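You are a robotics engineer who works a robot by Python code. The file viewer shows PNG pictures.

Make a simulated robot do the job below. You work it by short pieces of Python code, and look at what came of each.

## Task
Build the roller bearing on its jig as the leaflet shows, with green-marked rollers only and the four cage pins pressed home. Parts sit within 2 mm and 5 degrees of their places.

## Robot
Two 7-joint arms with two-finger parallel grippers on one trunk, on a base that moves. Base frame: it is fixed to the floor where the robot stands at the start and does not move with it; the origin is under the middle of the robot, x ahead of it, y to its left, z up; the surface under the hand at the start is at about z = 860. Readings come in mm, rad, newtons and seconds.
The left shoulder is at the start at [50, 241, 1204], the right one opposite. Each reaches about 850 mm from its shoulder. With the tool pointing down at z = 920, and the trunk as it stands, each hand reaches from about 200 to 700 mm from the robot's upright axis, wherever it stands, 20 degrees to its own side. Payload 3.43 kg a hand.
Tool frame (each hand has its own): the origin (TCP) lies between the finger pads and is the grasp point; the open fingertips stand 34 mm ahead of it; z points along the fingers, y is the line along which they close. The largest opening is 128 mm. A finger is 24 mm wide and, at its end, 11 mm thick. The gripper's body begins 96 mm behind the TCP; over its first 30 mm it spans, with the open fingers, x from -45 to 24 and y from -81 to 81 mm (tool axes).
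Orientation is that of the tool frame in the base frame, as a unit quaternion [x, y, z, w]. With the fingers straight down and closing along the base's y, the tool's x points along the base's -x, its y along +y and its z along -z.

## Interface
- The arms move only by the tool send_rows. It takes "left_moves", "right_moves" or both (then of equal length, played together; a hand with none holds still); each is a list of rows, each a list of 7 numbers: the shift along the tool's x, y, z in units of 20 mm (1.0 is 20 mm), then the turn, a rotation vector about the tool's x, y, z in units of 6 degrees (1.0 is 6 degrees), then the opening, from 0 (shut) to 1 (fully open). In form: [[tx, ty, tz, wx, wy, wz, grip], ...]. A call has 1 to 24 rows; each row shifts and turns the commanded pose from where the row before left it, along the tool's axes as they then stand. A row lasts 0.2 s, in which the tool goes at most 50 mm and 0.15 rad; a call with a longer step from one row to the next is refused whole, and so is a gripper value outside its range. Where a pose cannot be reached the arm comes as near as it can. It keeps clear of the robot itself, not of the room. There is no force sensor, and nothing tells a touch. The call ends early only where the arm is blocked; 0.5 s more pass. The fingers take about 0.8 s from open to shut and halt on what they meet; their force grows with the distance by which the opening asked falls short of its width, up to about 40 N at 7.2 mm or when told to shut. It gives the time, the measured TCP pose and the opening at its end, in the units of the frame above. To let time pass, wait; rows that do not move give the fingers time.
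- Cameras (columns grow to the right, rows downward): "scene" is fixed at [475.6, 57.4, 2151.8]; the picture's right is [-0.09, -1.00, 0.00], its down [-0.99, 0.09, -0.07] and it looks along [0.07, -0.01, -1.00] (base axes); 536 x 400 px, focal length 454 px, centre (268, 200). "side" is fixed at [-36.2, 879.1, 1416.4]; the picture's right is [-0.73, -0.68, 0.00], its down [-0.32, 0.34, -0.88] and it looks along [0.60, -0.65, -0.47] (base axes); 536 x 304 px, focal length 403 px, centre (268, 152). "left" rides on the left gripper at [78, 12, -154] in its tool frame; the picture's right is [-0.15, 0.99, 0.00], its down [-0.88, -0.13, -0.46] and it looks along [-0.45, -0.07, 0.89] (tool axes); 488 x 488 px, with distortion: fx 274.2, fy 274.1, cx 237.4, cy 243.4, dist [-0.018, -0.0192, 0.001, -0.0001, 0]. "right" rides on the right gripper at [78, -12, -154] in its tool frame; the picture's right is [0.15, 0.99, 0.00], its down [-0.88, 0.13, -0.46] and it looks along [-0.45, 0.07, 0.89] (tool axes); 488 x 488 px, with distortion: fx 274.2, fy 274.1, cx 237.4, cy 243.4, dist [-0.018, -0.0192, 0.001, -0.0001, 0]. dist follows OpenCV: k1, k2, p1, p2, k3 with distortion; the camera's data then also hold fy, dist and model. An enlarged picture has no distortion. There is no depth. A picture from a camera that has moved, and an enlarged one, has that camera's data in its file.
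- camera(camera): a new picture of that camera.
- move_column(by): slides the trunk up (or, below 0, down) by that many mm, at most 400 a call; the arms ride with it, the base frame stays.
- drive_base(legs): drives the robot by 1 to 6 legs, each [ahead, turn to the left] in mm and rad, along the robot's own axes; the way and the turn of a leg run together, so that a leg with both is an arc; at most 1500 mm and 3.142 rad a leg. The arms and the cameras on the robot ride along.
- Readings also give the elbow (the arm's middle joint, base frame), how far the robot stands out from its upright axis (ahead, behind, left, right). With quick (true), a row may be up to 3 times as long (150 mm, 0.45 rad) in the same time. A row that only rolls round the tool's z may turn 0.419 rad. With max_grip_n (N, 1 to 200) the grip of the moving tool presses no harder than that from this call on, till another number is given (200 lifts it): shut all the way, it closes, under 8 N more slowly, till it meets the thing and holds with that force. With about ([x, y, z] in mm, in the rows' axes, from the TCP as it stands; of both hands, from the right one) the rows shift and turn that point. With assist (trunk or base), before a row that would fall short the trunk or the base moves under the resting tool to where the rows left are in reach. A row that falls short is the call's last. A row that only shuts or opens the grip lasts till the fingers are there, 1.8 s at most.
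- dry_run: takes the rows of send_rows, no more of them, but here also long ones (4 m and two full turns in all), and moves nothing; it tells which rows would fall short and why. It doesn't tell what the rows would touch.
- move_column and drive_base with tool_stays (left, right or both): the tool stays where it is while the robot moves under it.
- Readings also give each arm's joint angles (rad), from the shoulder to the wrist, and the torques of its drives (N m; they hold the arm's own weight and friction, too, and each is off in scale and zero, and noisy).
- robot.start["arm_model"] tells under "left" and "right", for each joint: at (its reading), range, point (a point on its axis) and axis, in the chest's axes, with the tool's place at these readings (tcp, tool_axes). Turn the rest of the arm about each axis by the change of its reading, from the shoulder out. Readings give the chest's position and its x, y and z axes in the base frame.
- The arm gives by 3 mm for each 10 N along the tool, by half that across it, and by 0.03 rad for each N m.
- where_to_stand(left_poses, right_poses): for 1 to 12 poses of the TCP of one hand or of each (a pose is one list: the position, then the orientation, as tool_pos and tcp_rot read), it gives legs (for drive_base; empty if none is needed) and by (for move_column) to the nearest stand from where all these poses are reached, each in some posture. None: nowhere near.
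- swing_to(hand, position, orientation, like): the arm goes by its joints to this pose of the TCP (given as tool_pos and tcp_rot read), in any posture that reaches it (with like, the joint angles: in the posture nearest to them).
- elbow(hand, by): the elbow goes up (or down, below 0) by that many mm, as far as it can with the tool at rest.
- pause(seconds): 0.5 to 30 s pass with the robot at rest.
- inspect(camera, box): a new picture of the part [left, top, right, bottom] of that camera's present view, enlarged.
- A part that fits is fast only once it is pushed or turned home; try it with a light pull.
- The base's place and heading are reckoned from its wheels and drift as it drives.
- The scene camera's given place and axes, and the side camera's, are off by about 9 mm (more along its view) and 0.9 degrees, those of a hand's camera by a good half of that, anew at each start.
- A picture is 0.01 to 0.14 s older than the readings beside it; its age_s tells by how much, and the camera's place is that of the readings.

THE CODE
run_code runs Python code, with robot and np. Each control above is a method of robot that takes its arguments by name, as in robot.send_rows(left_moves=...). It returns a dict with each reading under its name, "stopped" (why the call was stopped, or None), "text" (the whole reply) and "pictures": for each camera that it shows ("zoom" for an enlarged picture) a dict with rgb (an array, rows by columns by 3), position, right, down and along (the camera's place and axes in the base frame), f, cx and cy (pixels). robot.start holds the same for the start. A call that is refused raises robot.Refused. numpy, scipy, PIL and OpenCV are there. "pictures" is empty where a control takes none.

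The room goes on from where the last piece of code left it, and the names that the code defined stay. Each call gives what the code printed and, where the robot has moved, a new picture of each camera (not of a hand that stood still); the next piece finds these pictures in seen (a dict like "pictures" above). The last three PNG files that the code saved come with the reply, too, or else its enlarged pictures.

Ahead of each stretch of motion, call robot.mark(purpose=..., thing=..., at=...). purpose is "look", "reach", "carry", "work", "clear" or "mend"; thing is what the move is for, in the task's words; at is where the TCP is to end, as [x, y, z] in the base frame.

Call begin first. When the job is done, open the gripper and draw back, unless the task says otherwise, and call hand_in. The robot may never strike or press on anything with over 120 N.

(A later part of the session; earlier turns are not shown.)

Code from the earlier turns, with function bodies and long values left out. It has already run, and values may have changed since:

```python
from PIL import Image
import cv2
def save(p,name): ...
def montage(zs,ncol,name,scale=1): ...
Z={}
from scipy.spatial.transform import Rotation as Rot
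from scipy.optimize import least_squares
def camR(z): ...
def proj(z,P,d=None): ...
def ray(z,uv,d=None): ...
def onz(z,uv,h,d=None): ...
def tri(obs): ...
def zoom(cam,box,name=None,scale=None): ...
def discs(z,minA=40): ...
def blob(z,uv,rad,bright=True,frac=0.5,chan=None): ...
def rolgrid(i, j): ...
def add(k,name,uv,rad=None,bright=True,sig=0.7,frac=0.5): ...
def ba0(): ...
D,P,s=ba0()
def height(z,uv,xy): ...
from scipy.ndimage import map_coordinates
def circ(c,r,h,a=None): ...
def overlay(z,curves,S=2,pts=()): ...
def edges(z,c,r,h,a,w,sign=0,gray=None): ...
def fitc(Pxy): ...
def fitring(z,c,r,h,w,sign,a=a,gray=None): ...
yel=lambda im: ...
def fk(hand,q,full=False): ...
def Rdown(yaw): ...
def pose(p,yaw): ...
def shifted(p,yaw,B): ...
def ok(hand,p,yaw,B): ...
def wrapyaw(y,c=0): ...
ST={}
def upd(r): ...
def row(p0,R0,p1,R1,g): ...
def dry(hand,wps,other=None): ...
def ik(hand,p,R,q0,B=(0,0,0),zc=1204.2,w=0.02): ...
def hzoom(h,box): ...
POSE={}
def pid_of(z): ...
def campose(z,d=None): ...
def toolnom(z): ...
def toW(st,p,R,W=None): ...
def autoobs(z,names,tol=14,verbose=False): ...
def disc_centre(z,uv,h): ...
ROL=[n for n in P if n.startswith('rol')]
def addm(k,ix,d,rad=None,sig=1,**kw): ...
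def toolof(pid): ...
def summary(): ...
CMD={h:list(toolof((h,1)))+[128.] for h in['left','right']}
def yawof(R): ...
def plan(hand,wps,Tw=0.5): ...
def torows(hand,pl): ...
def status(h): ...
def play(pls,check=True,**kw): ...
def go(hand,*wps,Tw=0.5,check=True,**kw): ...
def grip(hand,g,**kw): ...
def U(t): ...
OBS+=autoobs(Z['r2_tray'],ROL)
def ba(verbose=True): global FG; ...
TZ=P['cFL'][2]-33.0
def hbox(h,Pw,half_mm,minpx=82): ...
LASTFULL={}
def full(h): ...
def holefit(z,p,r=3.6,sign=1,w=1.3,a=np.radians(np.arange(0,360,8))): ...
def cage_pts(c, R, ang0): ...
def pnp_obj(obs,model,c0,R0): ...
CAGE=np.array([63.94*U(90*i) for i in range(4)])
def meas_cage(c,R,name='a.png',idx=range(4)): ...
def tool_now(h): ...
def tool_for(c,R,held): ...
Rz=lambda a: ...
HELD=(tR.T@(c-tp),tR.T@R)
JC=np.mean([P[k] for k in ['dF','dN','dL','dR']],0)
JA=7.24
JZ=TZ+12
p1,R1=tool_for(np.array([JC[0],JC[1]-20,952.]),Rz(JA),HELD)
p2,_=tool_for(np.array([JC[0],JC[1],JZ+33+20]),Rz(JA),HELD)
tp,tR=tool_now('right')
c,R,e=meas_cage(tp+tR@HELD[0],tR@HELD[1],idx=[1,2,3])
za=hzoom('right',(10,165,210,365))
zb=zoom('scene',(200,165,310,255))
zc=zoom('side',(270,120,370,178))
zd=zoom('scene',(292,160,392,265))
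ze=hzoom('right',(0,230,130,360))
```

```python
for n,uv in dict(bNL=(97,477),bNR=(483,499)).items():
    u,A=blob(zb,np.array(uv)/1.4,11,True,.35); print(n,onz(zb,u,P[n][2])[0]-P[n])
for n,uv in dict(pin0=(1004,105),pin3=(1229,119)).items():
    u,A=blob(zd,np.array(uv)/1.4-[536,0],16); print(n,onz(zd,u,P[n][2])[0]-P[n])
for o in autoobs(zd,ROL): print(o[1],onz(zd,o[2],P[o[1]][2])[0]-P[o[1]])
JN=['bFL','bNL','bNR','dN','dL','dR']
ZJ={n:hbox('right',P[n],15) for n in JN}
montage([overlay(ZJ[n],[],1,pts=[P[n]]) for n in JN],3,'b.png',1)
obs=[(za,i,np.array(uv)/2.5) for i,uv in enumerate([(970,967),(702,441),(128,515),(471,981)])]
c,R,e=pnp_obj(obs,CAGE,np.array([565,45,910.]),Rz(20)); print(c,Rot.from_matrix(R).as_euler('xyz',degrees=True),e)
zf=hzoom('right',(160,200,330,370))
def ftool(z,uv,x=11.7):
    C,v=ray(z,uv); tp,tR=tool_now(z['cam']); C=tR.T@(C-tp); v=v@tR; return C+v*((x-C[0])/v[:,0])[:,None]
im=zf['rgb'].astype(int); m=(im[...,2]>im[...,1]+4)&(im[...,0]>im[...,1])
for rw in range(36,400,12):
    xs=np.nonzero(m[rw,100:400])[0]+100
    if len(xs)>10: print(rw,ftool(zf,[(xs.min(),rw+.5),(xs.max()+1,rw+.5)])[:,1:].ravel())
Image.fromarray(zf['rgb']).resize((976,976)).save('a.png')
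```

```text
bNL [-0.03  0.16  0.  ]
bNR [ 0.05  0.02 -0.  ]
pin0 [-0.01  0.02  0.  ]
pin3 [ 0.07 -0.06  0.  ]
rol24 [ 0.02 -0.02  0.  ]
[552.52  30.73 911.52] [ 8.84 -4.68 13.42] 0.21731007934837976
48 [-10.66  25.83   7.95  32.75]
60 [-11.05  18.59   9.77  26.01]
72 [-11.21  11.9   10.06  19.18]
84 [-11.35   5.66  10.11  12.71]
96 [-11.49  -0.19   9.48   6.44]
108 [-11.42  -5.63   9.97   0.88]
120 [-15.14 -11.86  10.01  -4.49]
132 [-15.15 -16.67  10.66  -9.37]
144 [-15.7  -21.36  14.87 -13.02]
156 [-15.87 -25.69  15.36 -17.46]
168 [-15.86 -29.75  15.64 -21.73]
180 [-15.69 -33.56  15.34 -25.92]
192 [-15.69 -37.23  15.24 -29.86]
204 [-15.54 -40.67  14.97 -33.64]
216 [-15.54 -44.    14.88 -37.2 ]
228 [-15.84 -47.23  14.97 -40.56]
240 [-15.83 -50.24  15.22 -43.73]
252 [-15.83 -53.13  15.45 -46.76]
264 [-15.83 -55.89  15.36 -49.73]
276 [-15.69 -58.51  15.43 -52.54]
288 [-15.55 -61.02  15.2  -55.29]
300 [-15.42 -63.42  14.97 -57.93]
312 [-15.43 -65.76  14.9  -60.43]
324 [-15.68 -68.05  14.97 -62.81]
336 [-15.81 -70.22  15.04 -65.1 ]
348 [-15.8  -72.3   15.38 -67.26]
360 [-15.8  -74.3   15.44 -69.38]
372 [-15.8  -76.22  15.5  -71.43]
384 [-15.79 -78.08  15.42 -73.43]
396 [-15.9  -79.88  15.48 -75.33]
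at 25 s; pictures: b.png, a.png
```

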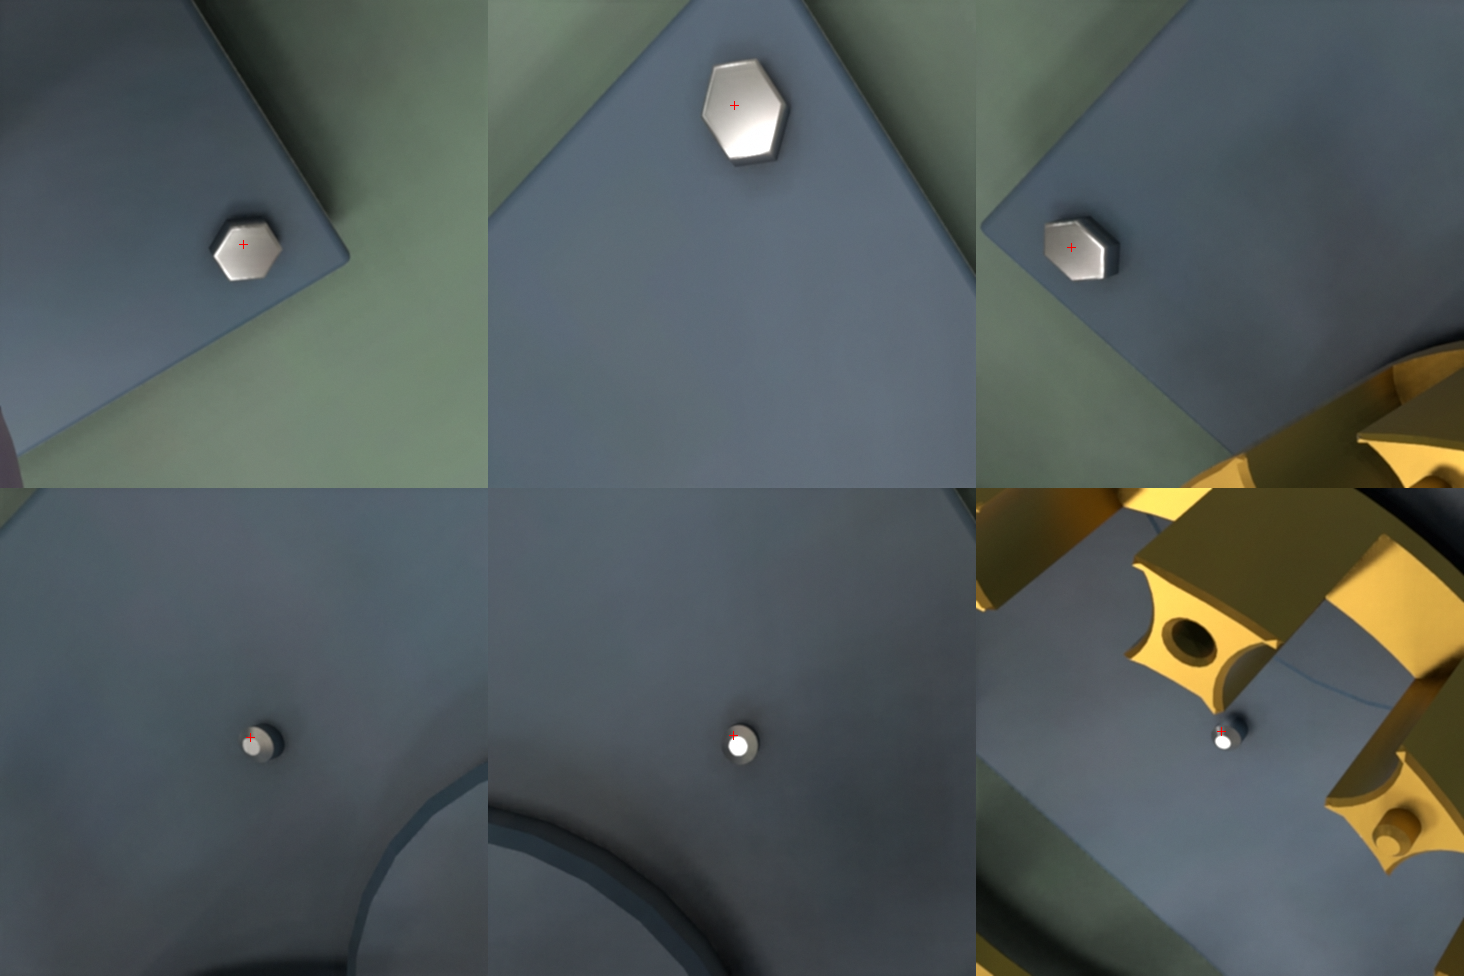

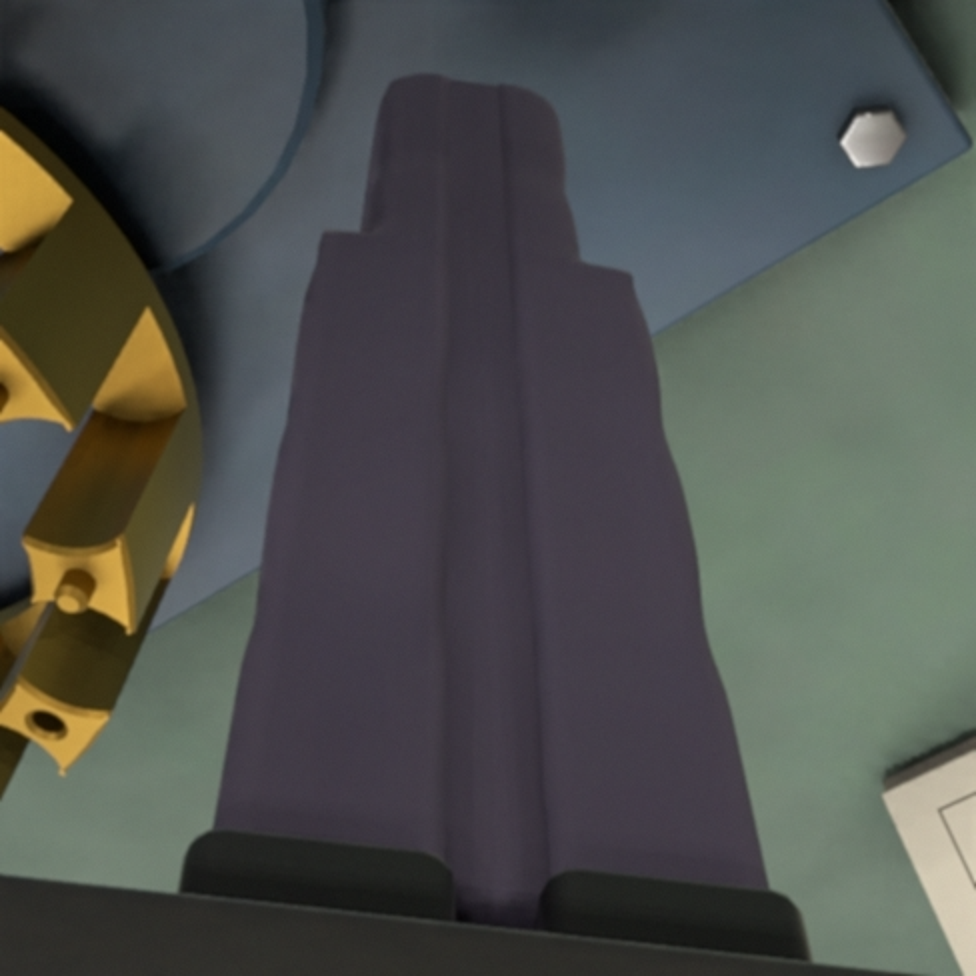

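```python
for n,uv in dict(bFL=(246.5,250.3),bNL=(256.2,108.5),bNR=(100.2,249.2),dN=(251,258.5),dL=(250,259),dR=(247.5,253.5)).items(): OBS.append((ZJ[n],n,np.array(uv)+.5,1.0))
ba(); summary()
c,R,e=pnp_obj(obs,CAGE,c,R); print(c,Rot.from_matrix(R).as_euler('xyz',degrees=True),e)
print(ftool(zf,[(441/2,80/2),(499/2,86/2),(441/2,400/2),(521/2,400/2),(443/2,800/2),(545/2,800/2)]))
Rg=R@Rdown(-60); nrm=R[:,2]; pg=c+16*nrm
print(pg,nrm,CMD['right'][0])
wp=[(CMD['right'][0]+[-5,-5,35],None,20,120),(pg+62*nrm,Rg,76,150),(pg,None,None,60)]
pl=plan('right',wp)
for p,Rr,g in pl: print(p,(p+Rr@[0,-g/2-11,34]),round(g))
print(robot.dry_run(right_moves=torows('right',pl))['text'])
```

```text
rms 0.37 []
left [  77.52   12.26 -154.33] [-0.22 -0.19  0.01]
right [  81.66  -13.39 -143.69] [-0.7  -0.18 -0.28]
W {0: array([0.9 , 3.54, 0.03, 0.11]), 1: array([0., 0., 0., 0.])} FG [11.72  0.83 33.85]
('left', 0) tool [ 373.33   -5.32 1195.33] minus reading [0.73 0.11 0.24] [-0.    0.    0.04]
('right', 0) tool [ 371.86 -302.78 1116.44] minus reading [-0.71 -0.14 -0.17] [-0.05 -0.06  0.04]
('right', 1) tool [ 472.52 -203.8  1116.55] minus reading [-0.49 -0.12 -0.42] [ 0.03 -0.   -0.02]
('left', 1) tool [ 491.31   93.19 1195.47] minus reading [ 0.   -0.26  0.22] [ 0.02  0.02 -0.  ]
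('right', 3) tool [ 597.24 -331.35 1030.13] minus reading [ 0.44  0.22 -0.24] [-0.03  0.02 -0.05]
('left', 3) tool [ 521.04  503.39 1169.65] minus reading [ 0.62 -0.23  0.4 ] [-0.1  -0.08 -0.01]
('right', 4) tool [ 612.92 -336.87  909.63] minus reading [0.13 0.31 0.35] [-0.   -0.02  0.03]
('right', 8) tool [592.16 153.2  946.28] minus reading [-0.76  0.08 -0.47] [-0.01  0.01  0.07]
jig [542.97 113.83 877.03] 7.322695258675849 7.143285307211912 63.93547179595415 bolts [543.15 114.   875.76] 7.128898715629397
cage [ 586.53 -395.23  893.06] 35.15653312612538 35.17853606555778 63.9503410745812
cover [541.51 543.4  878.25] 7.170807206603864 rol00 [434.62 -58.79 893.39] pin0 [ 618.69 -108.42  887.9 ]
[551.94  30.7  910.87] [ 8.82 -4.7  13.48] 0.21731020632344666
[[ 11.7   -3.98  33.74]
 [ 11.7    3.18  34.5 ]
 [ 11.7   -3.52 -36.45]
 [ 11.7    3.18 -34.9 ]
 [ 11.7   -3.13 -78.38]
 [ 11.7    2.93 -77.51]]
[551.25  28.01 926.63] [-0.04 -0.17  0.98] [593.52 153.06 946.77]
[592.83 152.37 951.63] [582.6  144.54 917.81] 3
[590.62 149.08 963.87] [577.4  139.   930.08] 10
[585.5  136.38 976.79] [567.9  123.05 942.78] 22
[578.17 114.2  983.23] [556.38  97.68 948.5 ] 34
[569.6   86.23 984.58] [544.1   66.63 948.58] 47
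[561.01  58.17 985.85] [531.99  35.36 948.2 ] 59
[553.77  34.59 985.21] [521.94   8.97 945.86] 69
[549.92  22.15 979.8 ] [516.55  -5.08 939.37] 75
[549.37  20.66 969.71] [515.65  -6.96 929.  ] 76
[549.88  22.64 958.14] [516.16  -4.98 917.43] 76
[550.38  24.61 946.57] [516.66  -3.01 905.86] 76
[550.85  26.44 935.82] [517.13  -1.18 895.11] 76
[551.14  27.6  929.07] [517.42  -0.03 888.36] 76
[551.25  28.01 926.63] [517.53   0.39 885.92] 76
every row is in reach
at 25 s; pictures: scene, side
```

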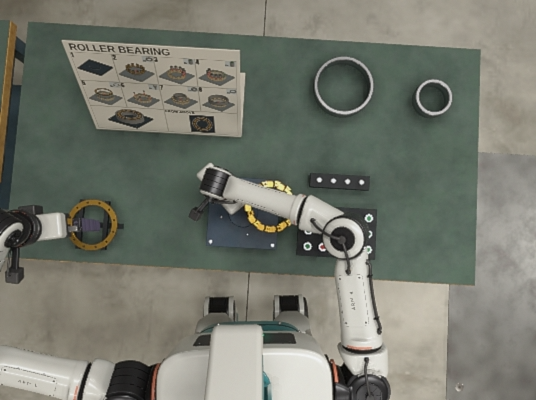

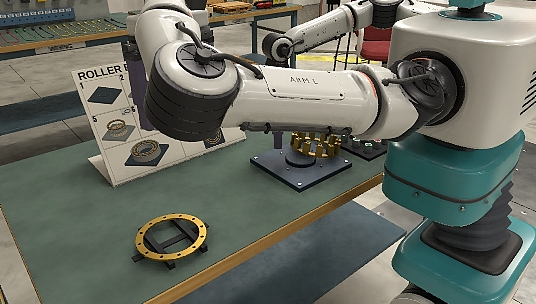

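```python
pg=c+14*nrm
robot.mark(purpose='mend',thing='cage',at=list(pg))
go('right',(CMD['right'][0]+[-5,-5,35],None,20,120),(pg+64*nrm,Rg,78,150),(pg,None,None,60))
c1,R1,e=meas_cage(c,R,idx=[0,1,2,3]); tp,tR=tool_now('right'); print(c1,e,'in tool',tR.T@(c1-tp),Rot.from_matrix(tR.T@R1@np.diag([-1,1,-1])).as_euler('xyz',degrees=True))
```

```text
right read [549.4  29.9 925.7] cmd [551.34  28.35 924.66] diff [-1.94  1.55  1.04] rot [-0.27 -0.05  0.17] open 77.9 q [ 1.74  0.52 -1.94  1.83 -1.49  1.09 -1.12] t 28.3
bad 0 [614.39  46.54   3.62] 0.456
bad 1 [536.81  93.67   3.53] 0.084
bad 3 [567.06 -29.33   3.26] 0.161
[551.73  31.65 910.63] 2.6259613150614314e-08 in tool [-1.39  0.06 15.18] [ -0.11  -0.17 -59.78]
at 28 s; pictures: scene, right, side, a.png
```

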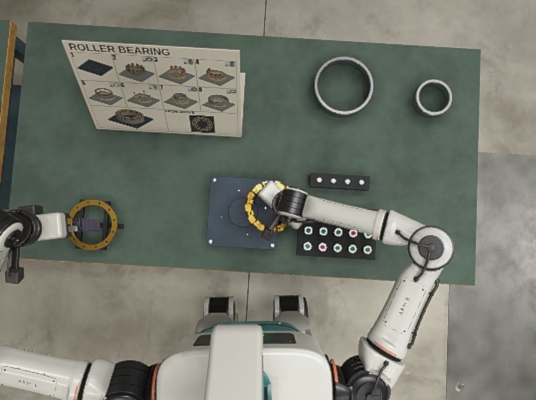

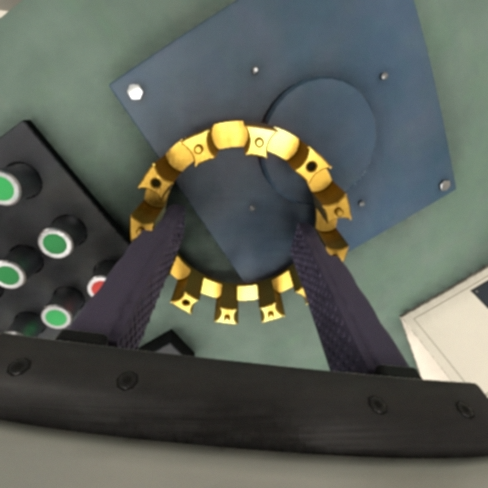

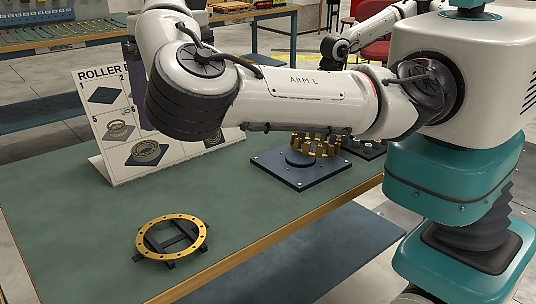

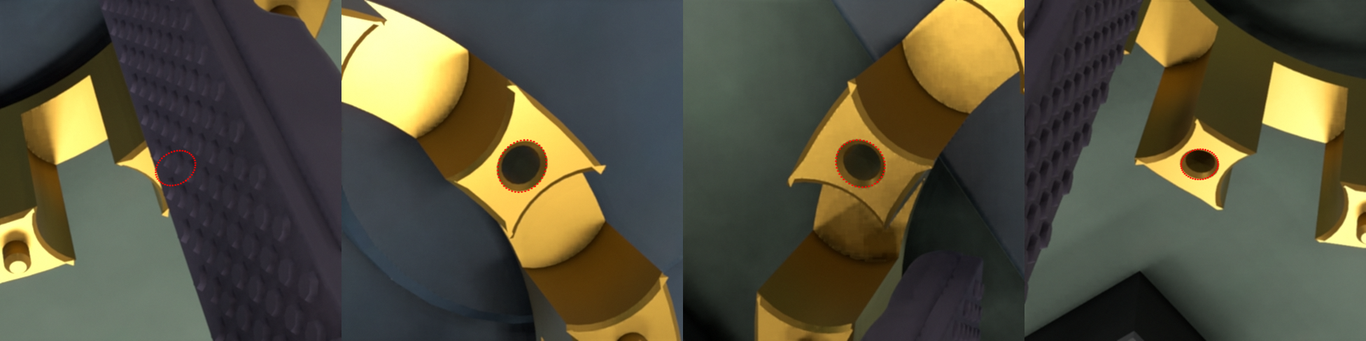

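```python
def onplane(z,uv,c,R):
    C,v=ray(z,uv); n=R[:,2]; return (C+v*(((c-C)@n)/(v@n))[:,None]-c)@R
def circfit3(z,c,R,r,w,sign,a=np.radians(np.arange(0,360,8)),gray=None,its=2):
    g=z['rgb'].astype(float).mean(2) if gray is None else gray(z['rgb'].astype(float)); g=cv2.GaussianBlur(g,(0,0),0.8)
    for it in range(its):
        t=np.linspace(-w,w,81); E=[]
        for ai in a:
            uv=proj(z,c+np.outer(r+t,R@[np.cos(ai),np.sin(ai),0]))
            if uv.min()<1 or uv[:,0].max()>g.shape[1]-1 or uv[:,1].max()>g.shape[0]-1: continue
            p=map_coordinates(g,[uv[:,1]-.5,uv[:,0]-.5],order=3,mode='nearest',prefilter=False); d=np.gradient(p); d=np.abs(d) if sign==0 else d*sign
            i=np.argmax(d[2:-2])+2
            if d[i]>0: E.append(uv[i])
        x,res=fitc(onplane(z,np.array(E),c,R)); c=c+R@[x[0],x[1],0]; r=x[2]; w=min(w,.8)
    return c,r,res,np.array(E)
def meas_holes(h,model,c,R,idx,r=3.4,name='a.png',rtol=.3):
    obs=[];ims=[]
    for i in idx:
        p=c+R@model[i]; z=hbox(h,p,15); uv=proj(z,p)[0]; C,Rc=campose(z); s=z['f']/((p-C)@Rc[:,2])
        try:
            b,A=blob(z,uv,int(6*s),bright=False); q=p+R@onplane(z,b,p,R)[0]
            q,rr,res,E=circfit3(z,q,R,r,1.3,1)
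        except Exception as ex: print('fail',i,ex); ims.append(z['rgb']); continue
        ims.append(overlay(z,[q+np.array([R@(rr*U(t)) for t in range(0,360,10)])],1))
        if res<.08 and abs(rr-r)<rtol: obs.append((z,i,proj(z,q)[0]))
        else: print('bad',i,rr,res)
    montage(ims,min(4,len(ims)),name,.7)
    return pnp_obj(obs,model,c,R) if len(obs)>=3 else (c,R,-1)
def intool(h,c,R):
    tp,tR=tool_now(h); return tR.T@(c-tp),tR.T@R
def eul(R): return Rot.from_matrix(R).as_euler('xyz',degrees=True)
c,R,e=meas_holes('right',CAGE,c1,R,[1,2,3]); print(c,eul(R),intool('right',c,R)[0])
grip('right',128)
full('right'); c,R,e=meas_holes('right',CAGE,c,R,[1,2,3]); print(c,eul(R),intool('right',c,R)[0])
```

```text
[551.64  32.14 911.51] [ 9.04 -4.15 13.26] [-0.9   0.46 14.4 ]
right read [549.4  30.  925.7] cmd [551.34  28.35 924.66] diff [-1.94  1.65  1.04] rot [-0.16 -0.1   0.17] open 92.4 q [ 1.74  0.52 -1.94  1.83 -1.49  1.09 -1.11] t 33.5
[551.54  31.42 911.56] [ 9.04 -4.08 13.19] [-1.37 -0.23 14.29]
at 34 s; pictures: scene, right, side, a.png
```

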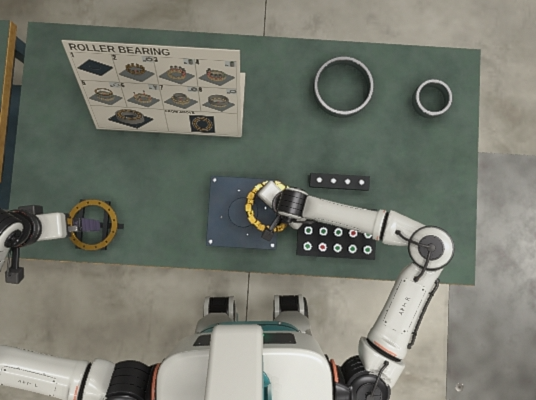

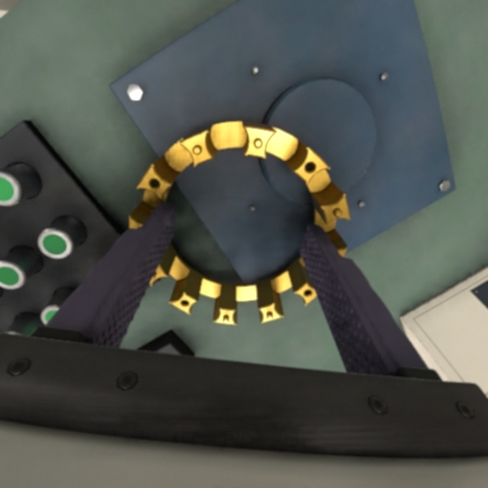

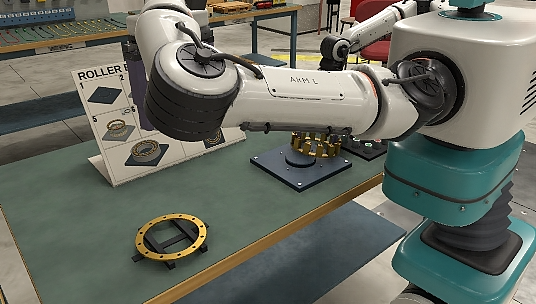

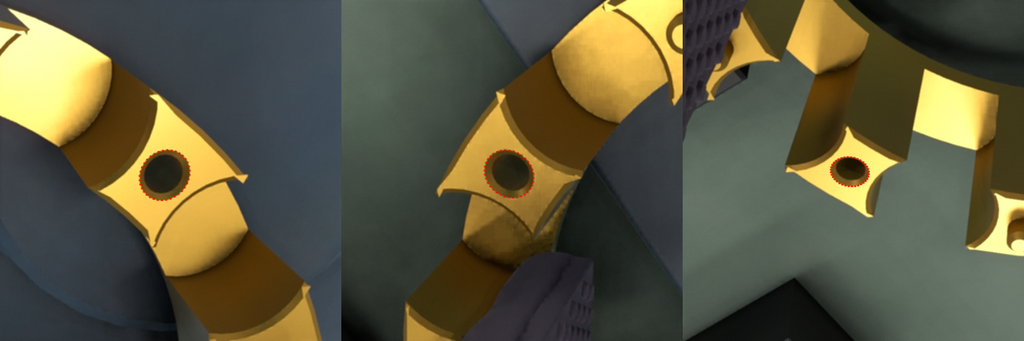

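```python
HELD=intool('right',c,R)
def cmd_for(h,c_now,R_now,c_new,R_new):
    """command that moves a held thing from its measured pose to a wanted one"""
    dR=R_new@R_now.T; p,Rr,_=CMD[h]; return c_new+dR@(p-c_now),dR@Rr
p1,R1=cmd_for('right',c,R,np.array([549,42,924.]),Rz(11))
go('right',(CMD['right'][0]+[0,0,6],None,None,25),(p1,R1,None,30),Tw=.6)
full('right'); tp,tR=tool_now('right'); c,R,e=meas_holes('right',CAGE,tp+tR@HELD[0],tR@HELD[1],[0,1,2,3]); print(c,eul(R),e,intool('right',c,R)[0],eul(intool('right',c,R)[1]@HELD[1].T),ST['right']['tau'])
```

```text
right read [549.4  39.3 933.9] cmd [549.2   41.18 937.43] diff [ 0.2  -1.88 -3.53] rot [ 0.15  0.19 -0.16] open 92.4 q [ 1.78  0.35 -1.94  1.74 -1.43  1.24 -1.02] t 37.4
[549.69  38.7  920.  ] [ 0.87 -0.83 11.09] 0.8355966174898981 [-1.32 -0.61 14.53] [-1.22  0.   -0.25] [17.86  1.14  7.91 -1.19 -0.17 -0.03  0.02]
at 38 s; pictures: scene, right, side, a.png
```

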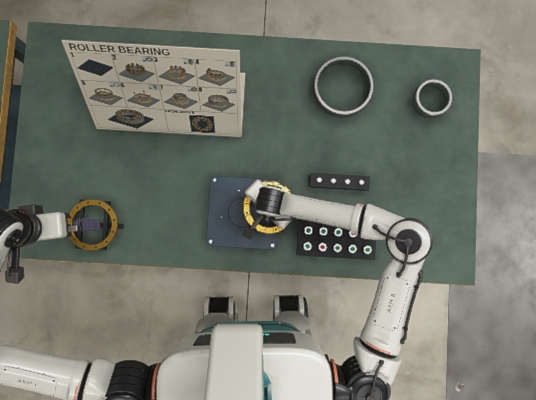

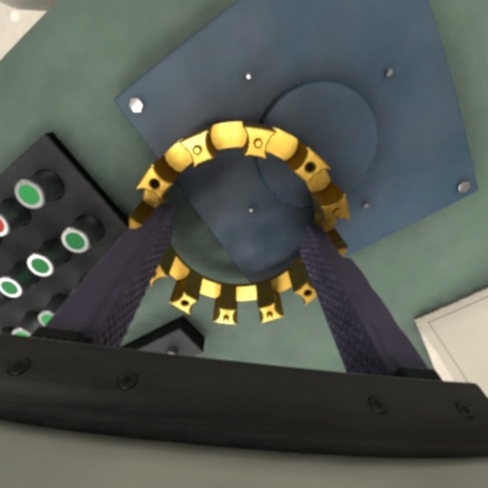

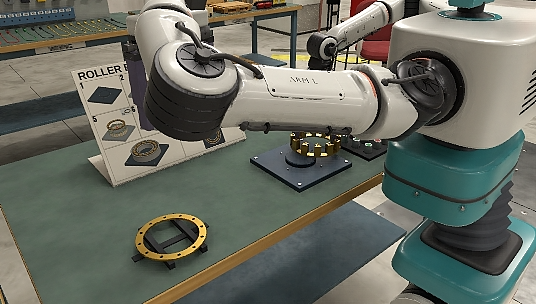

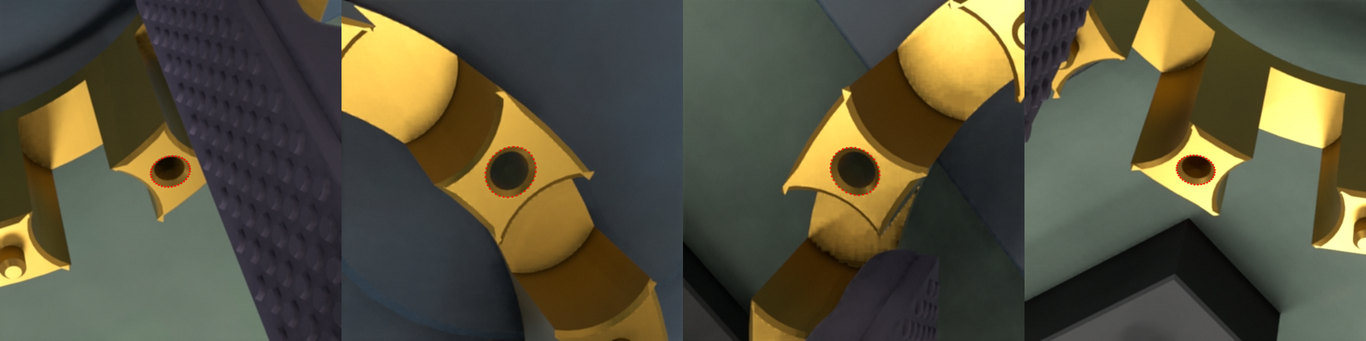

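```python
HELD=intool('right',c,R)
JC=(np.mean([P[k] for k in ['dF','dN','dL','dR']],0)+np.mean([P[k] for k in ['bFL','bFR','bNL','bNR']],0))/2; JA=7.18; JZ=872.1
robot.mark(purpose='carry',thing='cage',at=[JC[0],JC[1],JZ+33+14.5])
p1,R1=cmd_for('right',c,R,np.array([JC[0],JC[1]-6,921.]),Rz(JA)); p2,_=cmd_for('right',c,R,np.array([JC[0],JC[1],914.]),Rz(JA))
go('right',(p1,R1,None,70),(p2,None,None,25),Tw=.6)
# bolt hexagon from earlier picks
hv=onz(ZJ['bNL'],np.array([(714,63),(755,59),(785,106),(774,152),(734,159),(703,112)])-[487.5,-.5],P['bNL'][2])[:,:2]-P['bNL'][:2]
print(np.hypot(*hv.T),np.degrees(np.arctan2(hv[:,1],hv[:,0]))%60)
hv=onz(ZJ['bFL'],np.array([(214,252),(228,222),(262,220),(281,248),(266,279),(228,281)])+.5,P['bFL'][2])[:,:2]-P['bFL'][:2]
print(np.hypot(*hv.T),np.degrees(np.arctan2(hv[:,1],hv[:,0]))%60)
full('right'); tp,tR=tool_now('right'); c,R,e=meas_holes('right',CAGE,tp+tR@HELD[0],tR@HELD[1],[0,1,2,3]); print(c,eul(R),e,intool('right',c,R)[0])
JN=['bFL','bNL','bNR','bFR','dN','dL','dR','dF']
ZJ={n:hbox('right',P[n],15) for n in JN}
montage([overlay(ZJ[n],[],1,pts=[P[n]]) for n in JN],4,'b.png',.8)
```

```text
right read [543.  114.7 929.5] cmd [542.95 116.71 931.39] diff [ 0.05 -2.01 -1.89] rot [ 0.07 -0.12  0.07] open 92.4 q [ 1.74  0.12 -1.91  1.58 -1.4   1.27 -0.87] t 40.1
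[5.01 4.74 4.75 4.93 4.77 4.71] [51.65 54.24 49.11 54.42 55.99 48.82]
[4.67 5.5  5.04 4.83 5.51 5.21] [48.61 51.97 58.24 51.93 53.07 52.14]
[543.64 114.41 914.76] [-0.62  0.56  7.16] 0.23370730056126376 [-1.34 -0.26 14.17]
at 41 s; pictures: scene, right, side, a.png, b.png
```

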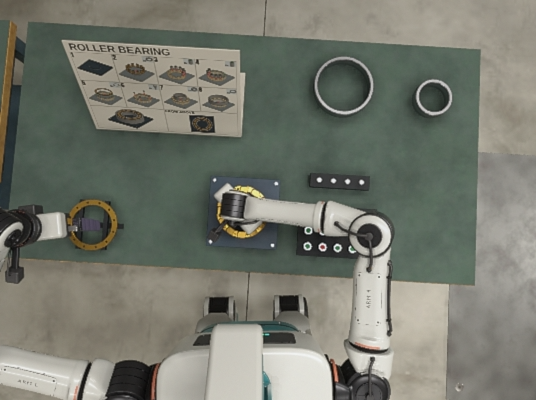

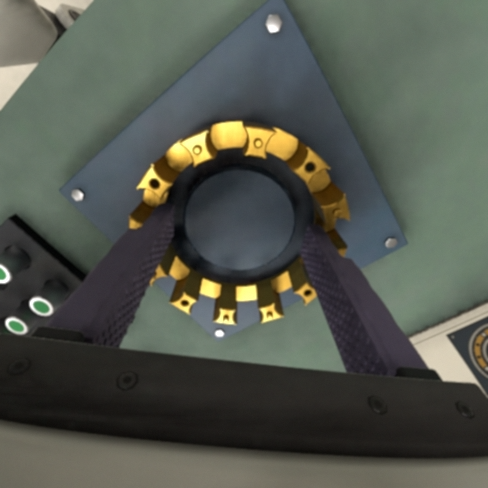

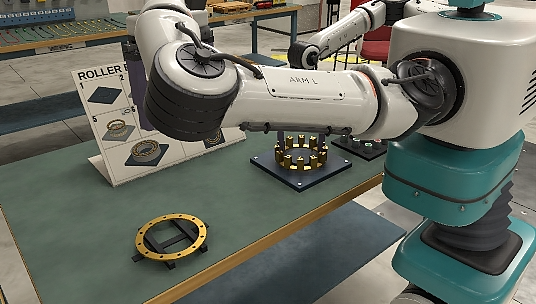

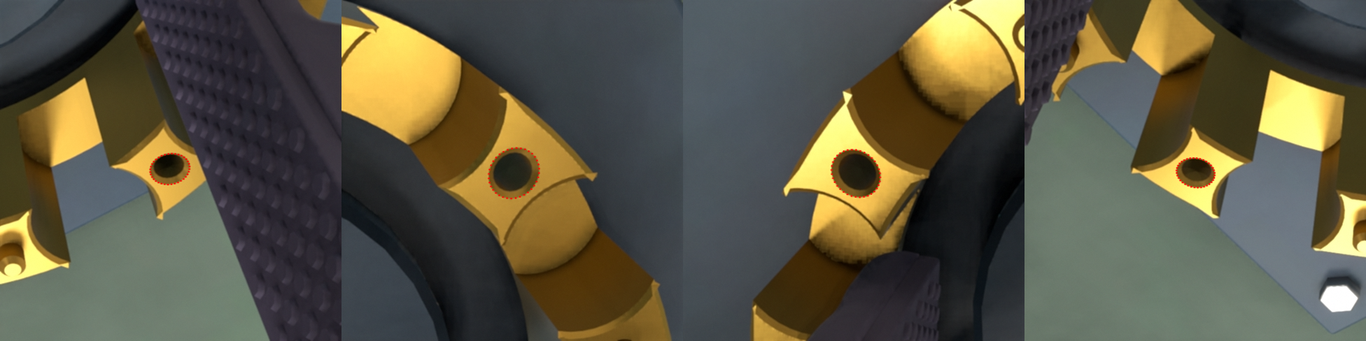

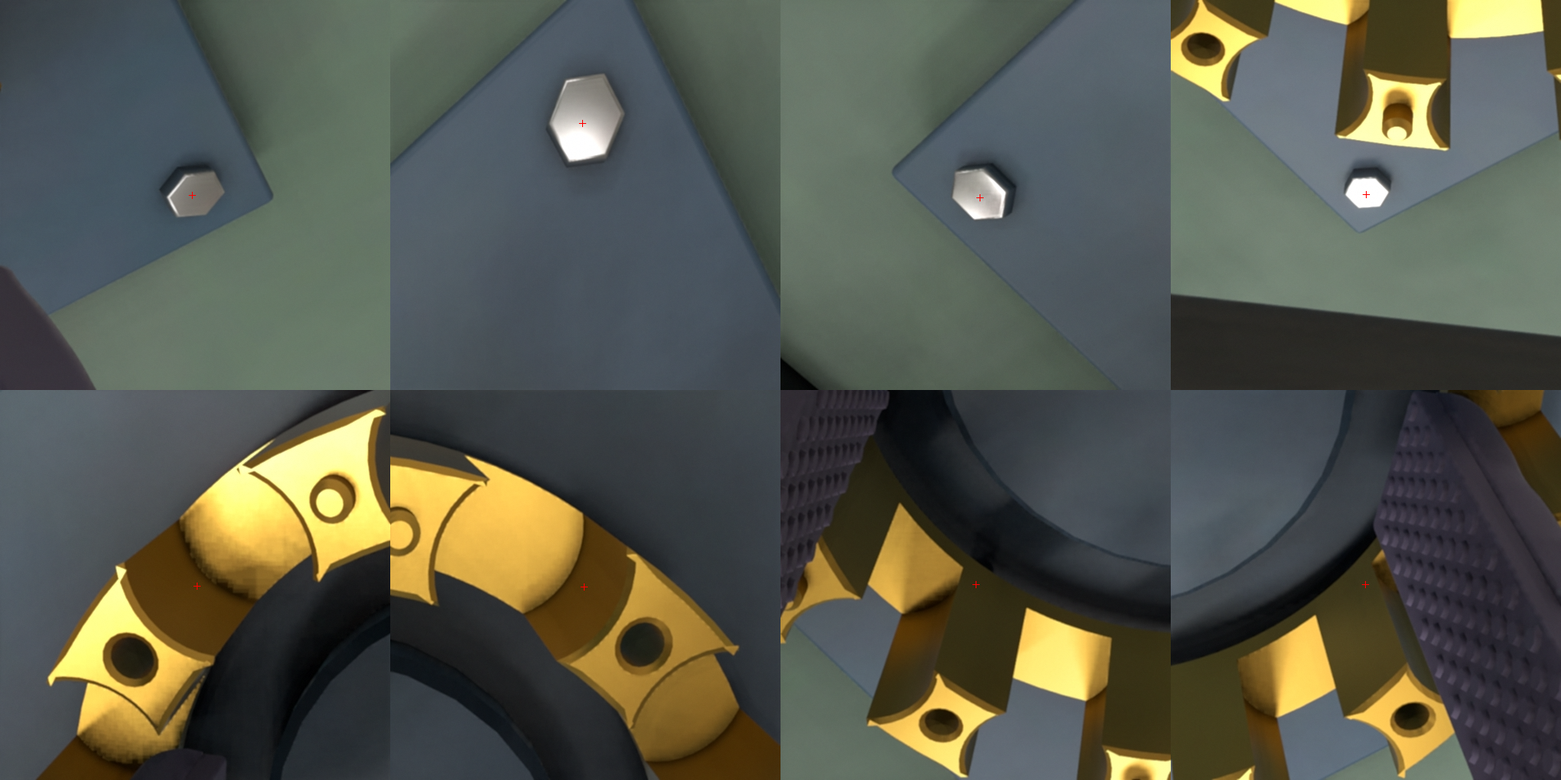

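```python
def hexfit(z,p,search=2.5):
    g=cv2.GaussianBlur(z['rgb'].astype(float)[...,0],(0,0),.8); ap=4.3; pts=[];nr=[]
    for k in range(6):
        n=U(22.2+60*k); t=U(112.2+60*k)
        for s in np.linspace(-1.7,1.7,5): pts.append(ap*n+s*t); nr.append(n)
    pts=np.array(pts);nr=np.array(nr)
    def samp(Q): uv=proj(z,Q); return map_coordinates(g,[uv[:,1]-.5,uv[:,0]-.5],order=1,mode='nearest')
    def score(d):
        Q=p+[d[0],d[1],0]+pts; df=samp(Q-.3*nr)-samp(Q+.3*nr); return np.sqrt(np.clip(df,0,60)).mean()
    gr=np.arange(-search,search+.01,.25); b=max(((x,y) for x in gr for y in gr),key=score); sc=score(b); c=p+[b[0],b[1],0]
    for it in range(2):
        t=np.linspace(-.7,.7,29); D=[]
        for q,n in zip(pts,nr):
            pr=samp(c+q+np.outer(t,n)); D.append(t[np.argmin(np.gradient(pr)[1:-1])+1])
        D=np.array(D); s=least_squares(lambda x:nr[:,:2]@x[:2]+x[2]-D,np.zeros(3),loss='cauchy',f_scale=.1); c=c+[s.x[0],s.x[1],0]
    return proj(z,c)[0],sc,np.median(np.abs(s.fun)),s.x[2]
def inview(h,p,margin=12):
    C,R=campose(LASTFULL[h]); q=(np.array(p)-C)@R
    if q[2]<20: return False
    x,y=q[:2]/q[2]; r2=x*x+y*y
    if r2>1.6: return False
    k=1-.018*r2-.0192*r2*r2; u,v=274.2*x*k+237.4,274.1*y*k+243.4
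    return margin<u<488-margin and margin<v<(335+u*.09 if h=='right' else 345-u*.11)-margin
def campnp(h,obs,sp=1.,sr=.003,verbose=True):
    z=LASTFULL[h]; pid=pid_of(z); POSE.pop(pid,None); C0,R0=campose(z)
    def f(x):
        POSE[pid]=(C0+x[:3],Rot.from_rotvec(x[3:]/300).as_matrix()@R0)
        return np.concatenate([(proj(o[0],P[o[1]])[0]-o[2])/o[3] for o in obs]+[x[:3]/sp,x[3:]/300/sr])
    s=least_squares(f,np.zeros(6),loss='soft_l1'); f(s.x)
    if verbose: print('pnp n=%d shift'%len(obs),s.x[:3],np.degrees(s.x[3:]/300),'res',np.abs(s.fun[:-6]).max().round(2),'tool-cmd',toolof(pid)[0]-CMD[h][0])
def boltobs(h,names=('bFL','bNL','bNR','bFR'),search=2.5):
    out=[]
    for n in names:
        if not inview(h,P[n]): continue
        z=hbox(h,P[n],15); uv,sc,res,dr=hexfit(z,P[n],search)
        if sc>4 and res<.12 and abs(dr)<.3: out.append((z,n,uv,1.0))
        else: print('bolt bad',n,round(sc,1),round(res,2),round(dr,2))
    return out
ob=boltobs('right'); campnp('right',ob)
for o in ob: print(o[1],onz(o[0],o[2],P[o[1]][2])[0]-P[o[1]])
OBS+=ob
tp,tR=tool_now('right'); c,R,e=meas_holes('right',CAGE,tp+tR@HELD[0],tR@HELD[1],[0,1,2,3]); print(c,eul(R),e,intool('right',c,R)[0],'bottom',c-33*R[:,2],'JC',JC)
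B4=np.array([P[k] for k in ['bFL','bNL','bNR','bFR']]); print([np.linalg.norm(B4[i]-B4[i-1]).round(2) for i in range(4)],B4.mean(0))
```

```text
pnp n=4 shift [ 0.05 -0.32 -0.52] [-0.08 -0.03  0.05] res 0.26 tool-cmd [ 0.28 -1.29 -2.88]
bFL [0.03 0.01 0.  ]
bNL [0.01 0.   0.  ]
bNR [-0.01 -0.02  0.  ]
bFR [-0.05  0.03  0.  ]
[543.82 113.91 914.34] [-0.71  0.54  7.21] 0.1506220603319548 [-1.36 -0.27 14.2 ] bottom [543.57 113.46 881.35] JC [543.06 113.92 876.39]
[np.float64(176.17), np.float64(175.9), np.float64(175.86), np.float64(176.16)] [543.15 114.   875.76]
at 45 s; pictures: a.png
```

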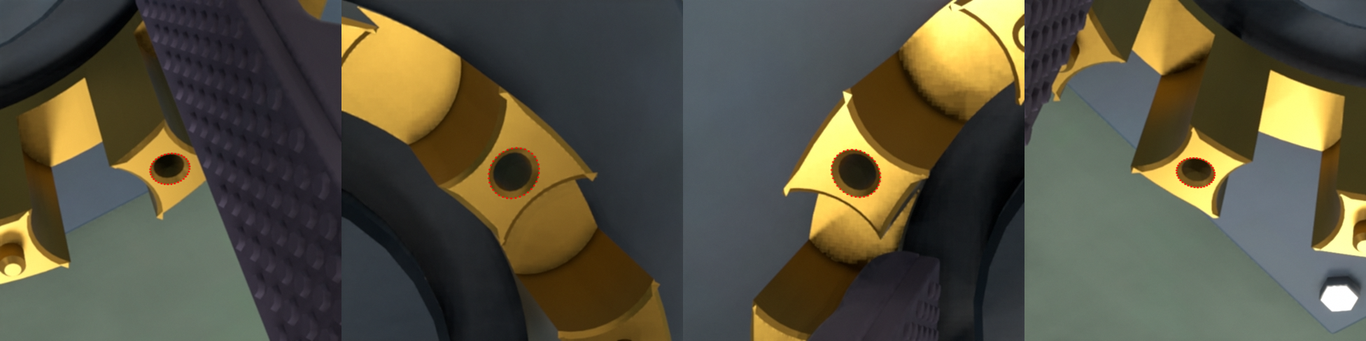

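```python
JC=np.array([543.1,113.97,JZ]); JA=7.16
p1,R1=cmd_for('right',c,R,np.array([JC[0],JC[1],911.5]),Rz(JA))
go('right',(p1,R1,None,8),(p1-[0,0,8.2],None,None,12),Tw=.4)
def locate_jig(h):
    full(h); ob=boltobs(h); campnp(h,ob); return ob
ob=locate_jig('right')
tp,tR=tool_now('right'); c,R,e=meas_holes('right',CAGE,tp+tR@HELD[0],tR@HELD[1],[0,1,2,3]); print(c,eul(R),e,intool('right',c,R)[0],ST['right']['tau'])
z=zoom('side',(255,125,344,176),'b.png',2)
```

```text
right read [541.2 116.  920.3] cmd [542.09 116.55 920.38] diff [-0.89 -0.55 -0.08] rot [-0.09 -0.24  0.12] open 92.4 q [ 1.72  0.12 -1.92  1.59 -1.43  1.25 -0.86] t 48.9
pnp n=4 shift [ 0.32 -0.51 -0.38] [-0.09  0.04 -0.05] res 0.42 tool-cmd [ 0.22 -0.36  0.31]
[543.01 114.8  906.51] [-0.14 -0.1   7.17] 0.17920593688654662 [-1.35 -0.31 14.2 ] [14.09  0.96  5.66 -1.26 -0.47 -0.46 -0.07]
at 51 s; pictures: scene, right, side, a.png, b.png
```

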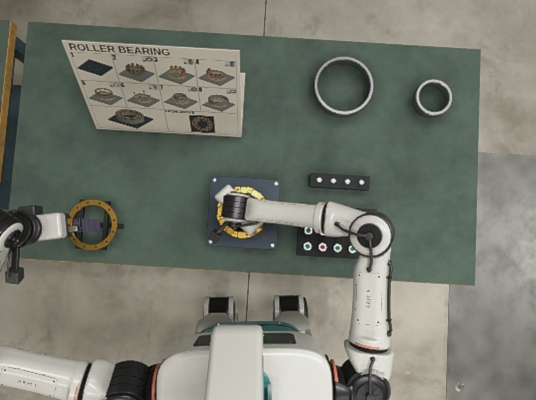

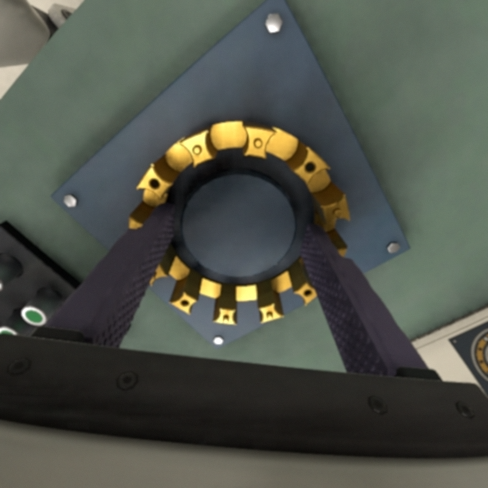

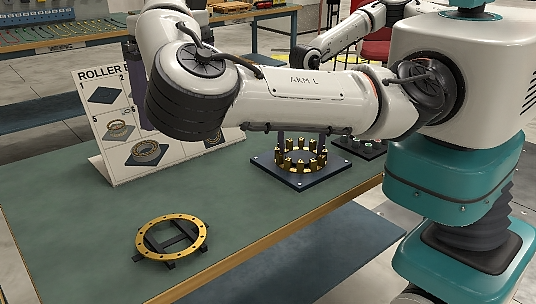

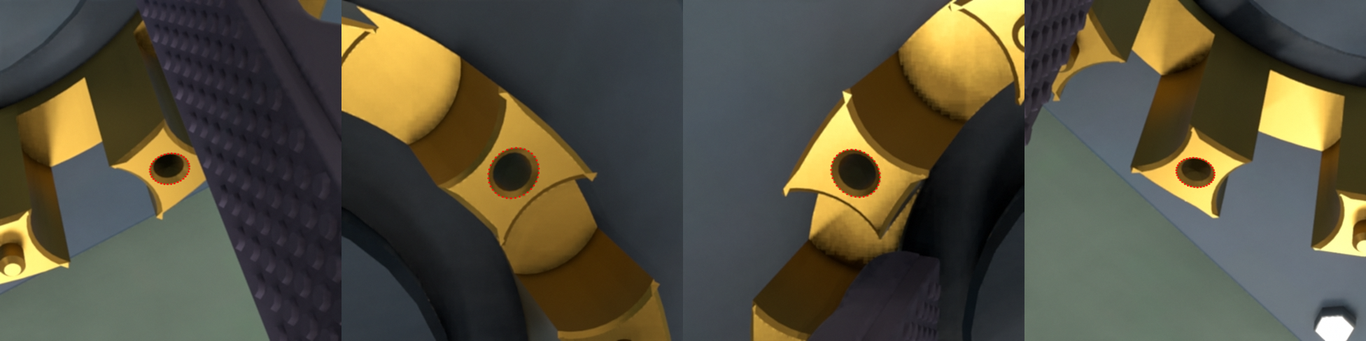

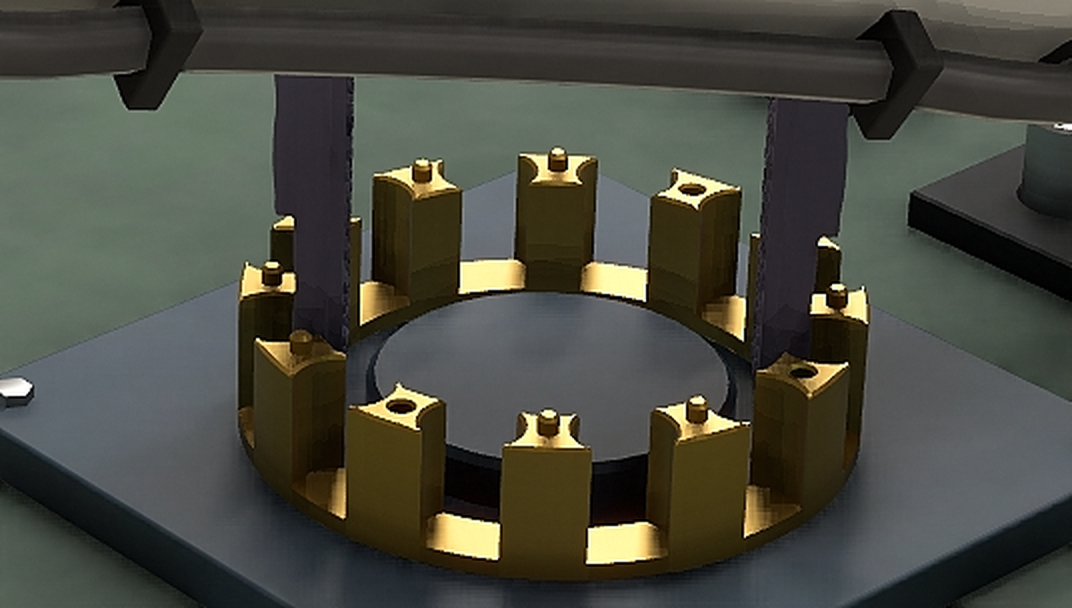

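```python
robot.mark(purpose='clear',thing='cage',at=list(CMD['right'][0]))
grip('right',80)
ob=locate_jig('right')
c,R,e=meas_holes('right',CAGE,c,R,[0,1,2,3]); print(c,eul(R),e,intool('right',c,R)[0],ST['right']['tau'])
z=zoom('side',(255,125,344,176),'b.png',2)
```

```text
right read [542.1 115.3 921. ] cmd [542.09 116.55 920.38] diff [ 0.01 -1.25  0.62] rot [-0.09 -0.24  0.12] open 82.4 q [ 1.72  0.12 -1.92  1.59 -1.43  1.25 -0.86] t 52.2
pnp n=4 shift [ 0.08  0.45 -0.63] [-0.06 -0.02  0.01] res 0.56 tool-cmd [ 0.44 -0.4  -0.66]
[542.99 114.65 906.51] [-0.09 -0.13  7.15] 1.1167947215710115 [-1.32 -0.59 13.22] [14.25  0.26  5.86 -1.3  -0.05 -0.01 -0.02]
at 52 s; pictures: scene, right, side, a.png, b.png
```

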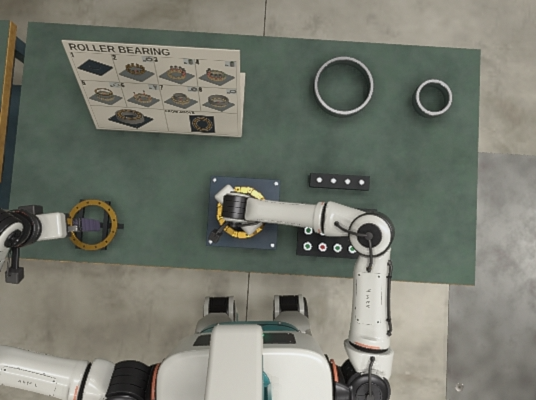

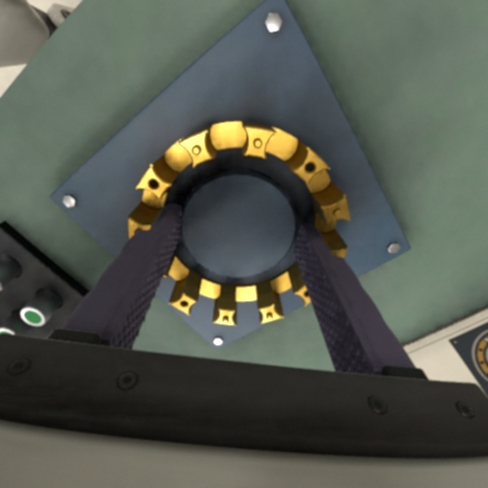

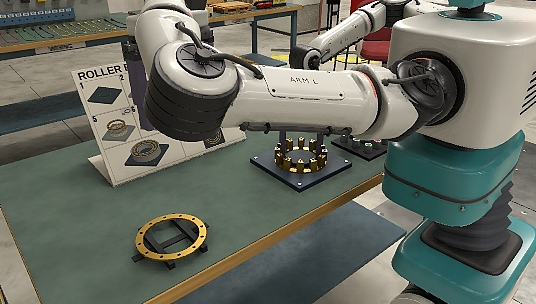

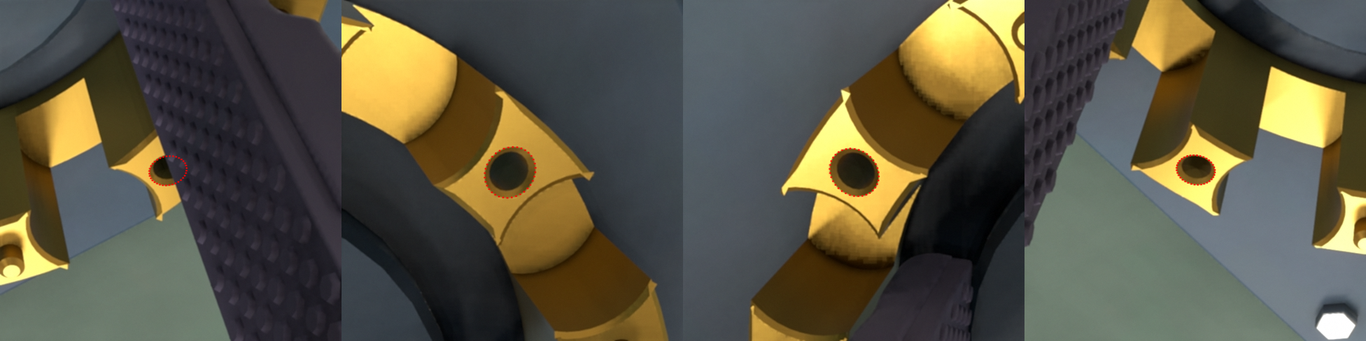

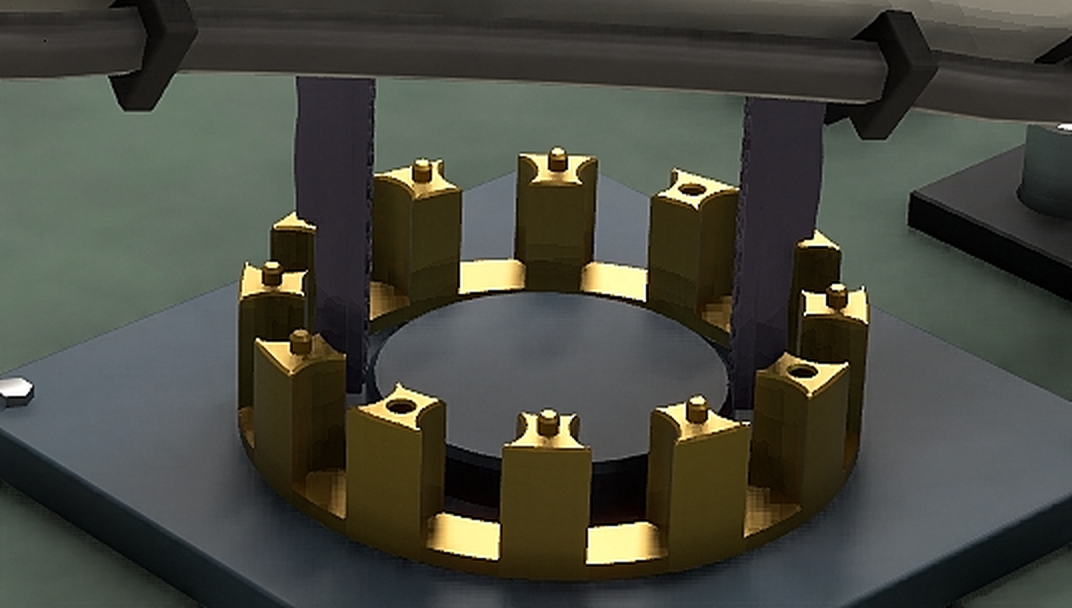

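```python
zs_=z
for i,uv in [(1,(402,406.5)),(2,(803,372.5)),(3,(691,189.5))]:
    p=c+R@CAGE[i]; print(i,p,height(zs_,np.array(uv)/2+.25,p),onz(zs_,np.array(uv)/2+.25,906.5)[0]-p)
im=overlay(zs_,[circ(c,71.5,872.3),circ(c,71.5,906.5),circ(JC,41,882.3)],2)
Image.fromarray(im).save('a.png')
# plate top height from its corners
for n,k in [('bNL',0)]:
    pc=JC+100*np.sqrt(2)*U(JA-15+135); print(pc,height(Z['d_jig'],np.array([372,374])/1.4,pc),height(Z['d_jig'],np.array([372,402])/1.4,pc))
full('right'); zz=hbox('right',P['bNL']+[-8,8,0],15); z3=hbox('right',P['bNR']+[-8,-8,0],15)
def sq(h,a=100): return np.array([JC*[1,1,0]+a*np.sqrt(2)*U(JA-15+45+90*i)+[0,0,h] for i in range(5)])
montage([overlay(zz,[sq(872.3)],1),overlay(z3,[sq(872.3)],1)],2,'b.png',1.5)
```

```text
1 [535.04 178.09 906.41] 906.4255568129721 [-0.22 -0.01  0.09]
2 [479.55 106.69 906.37] 906.2976791523844 [-0.42  0.16  0.13]
3 [550.94  51.2  906.61] 906.6138567067939 [ 0.46  0.05 -0.11]
[457.68 226.68 872.1 ] 873.1905701738094 861.1665225512718
at 52 s; pictures: a.png, b.png
```

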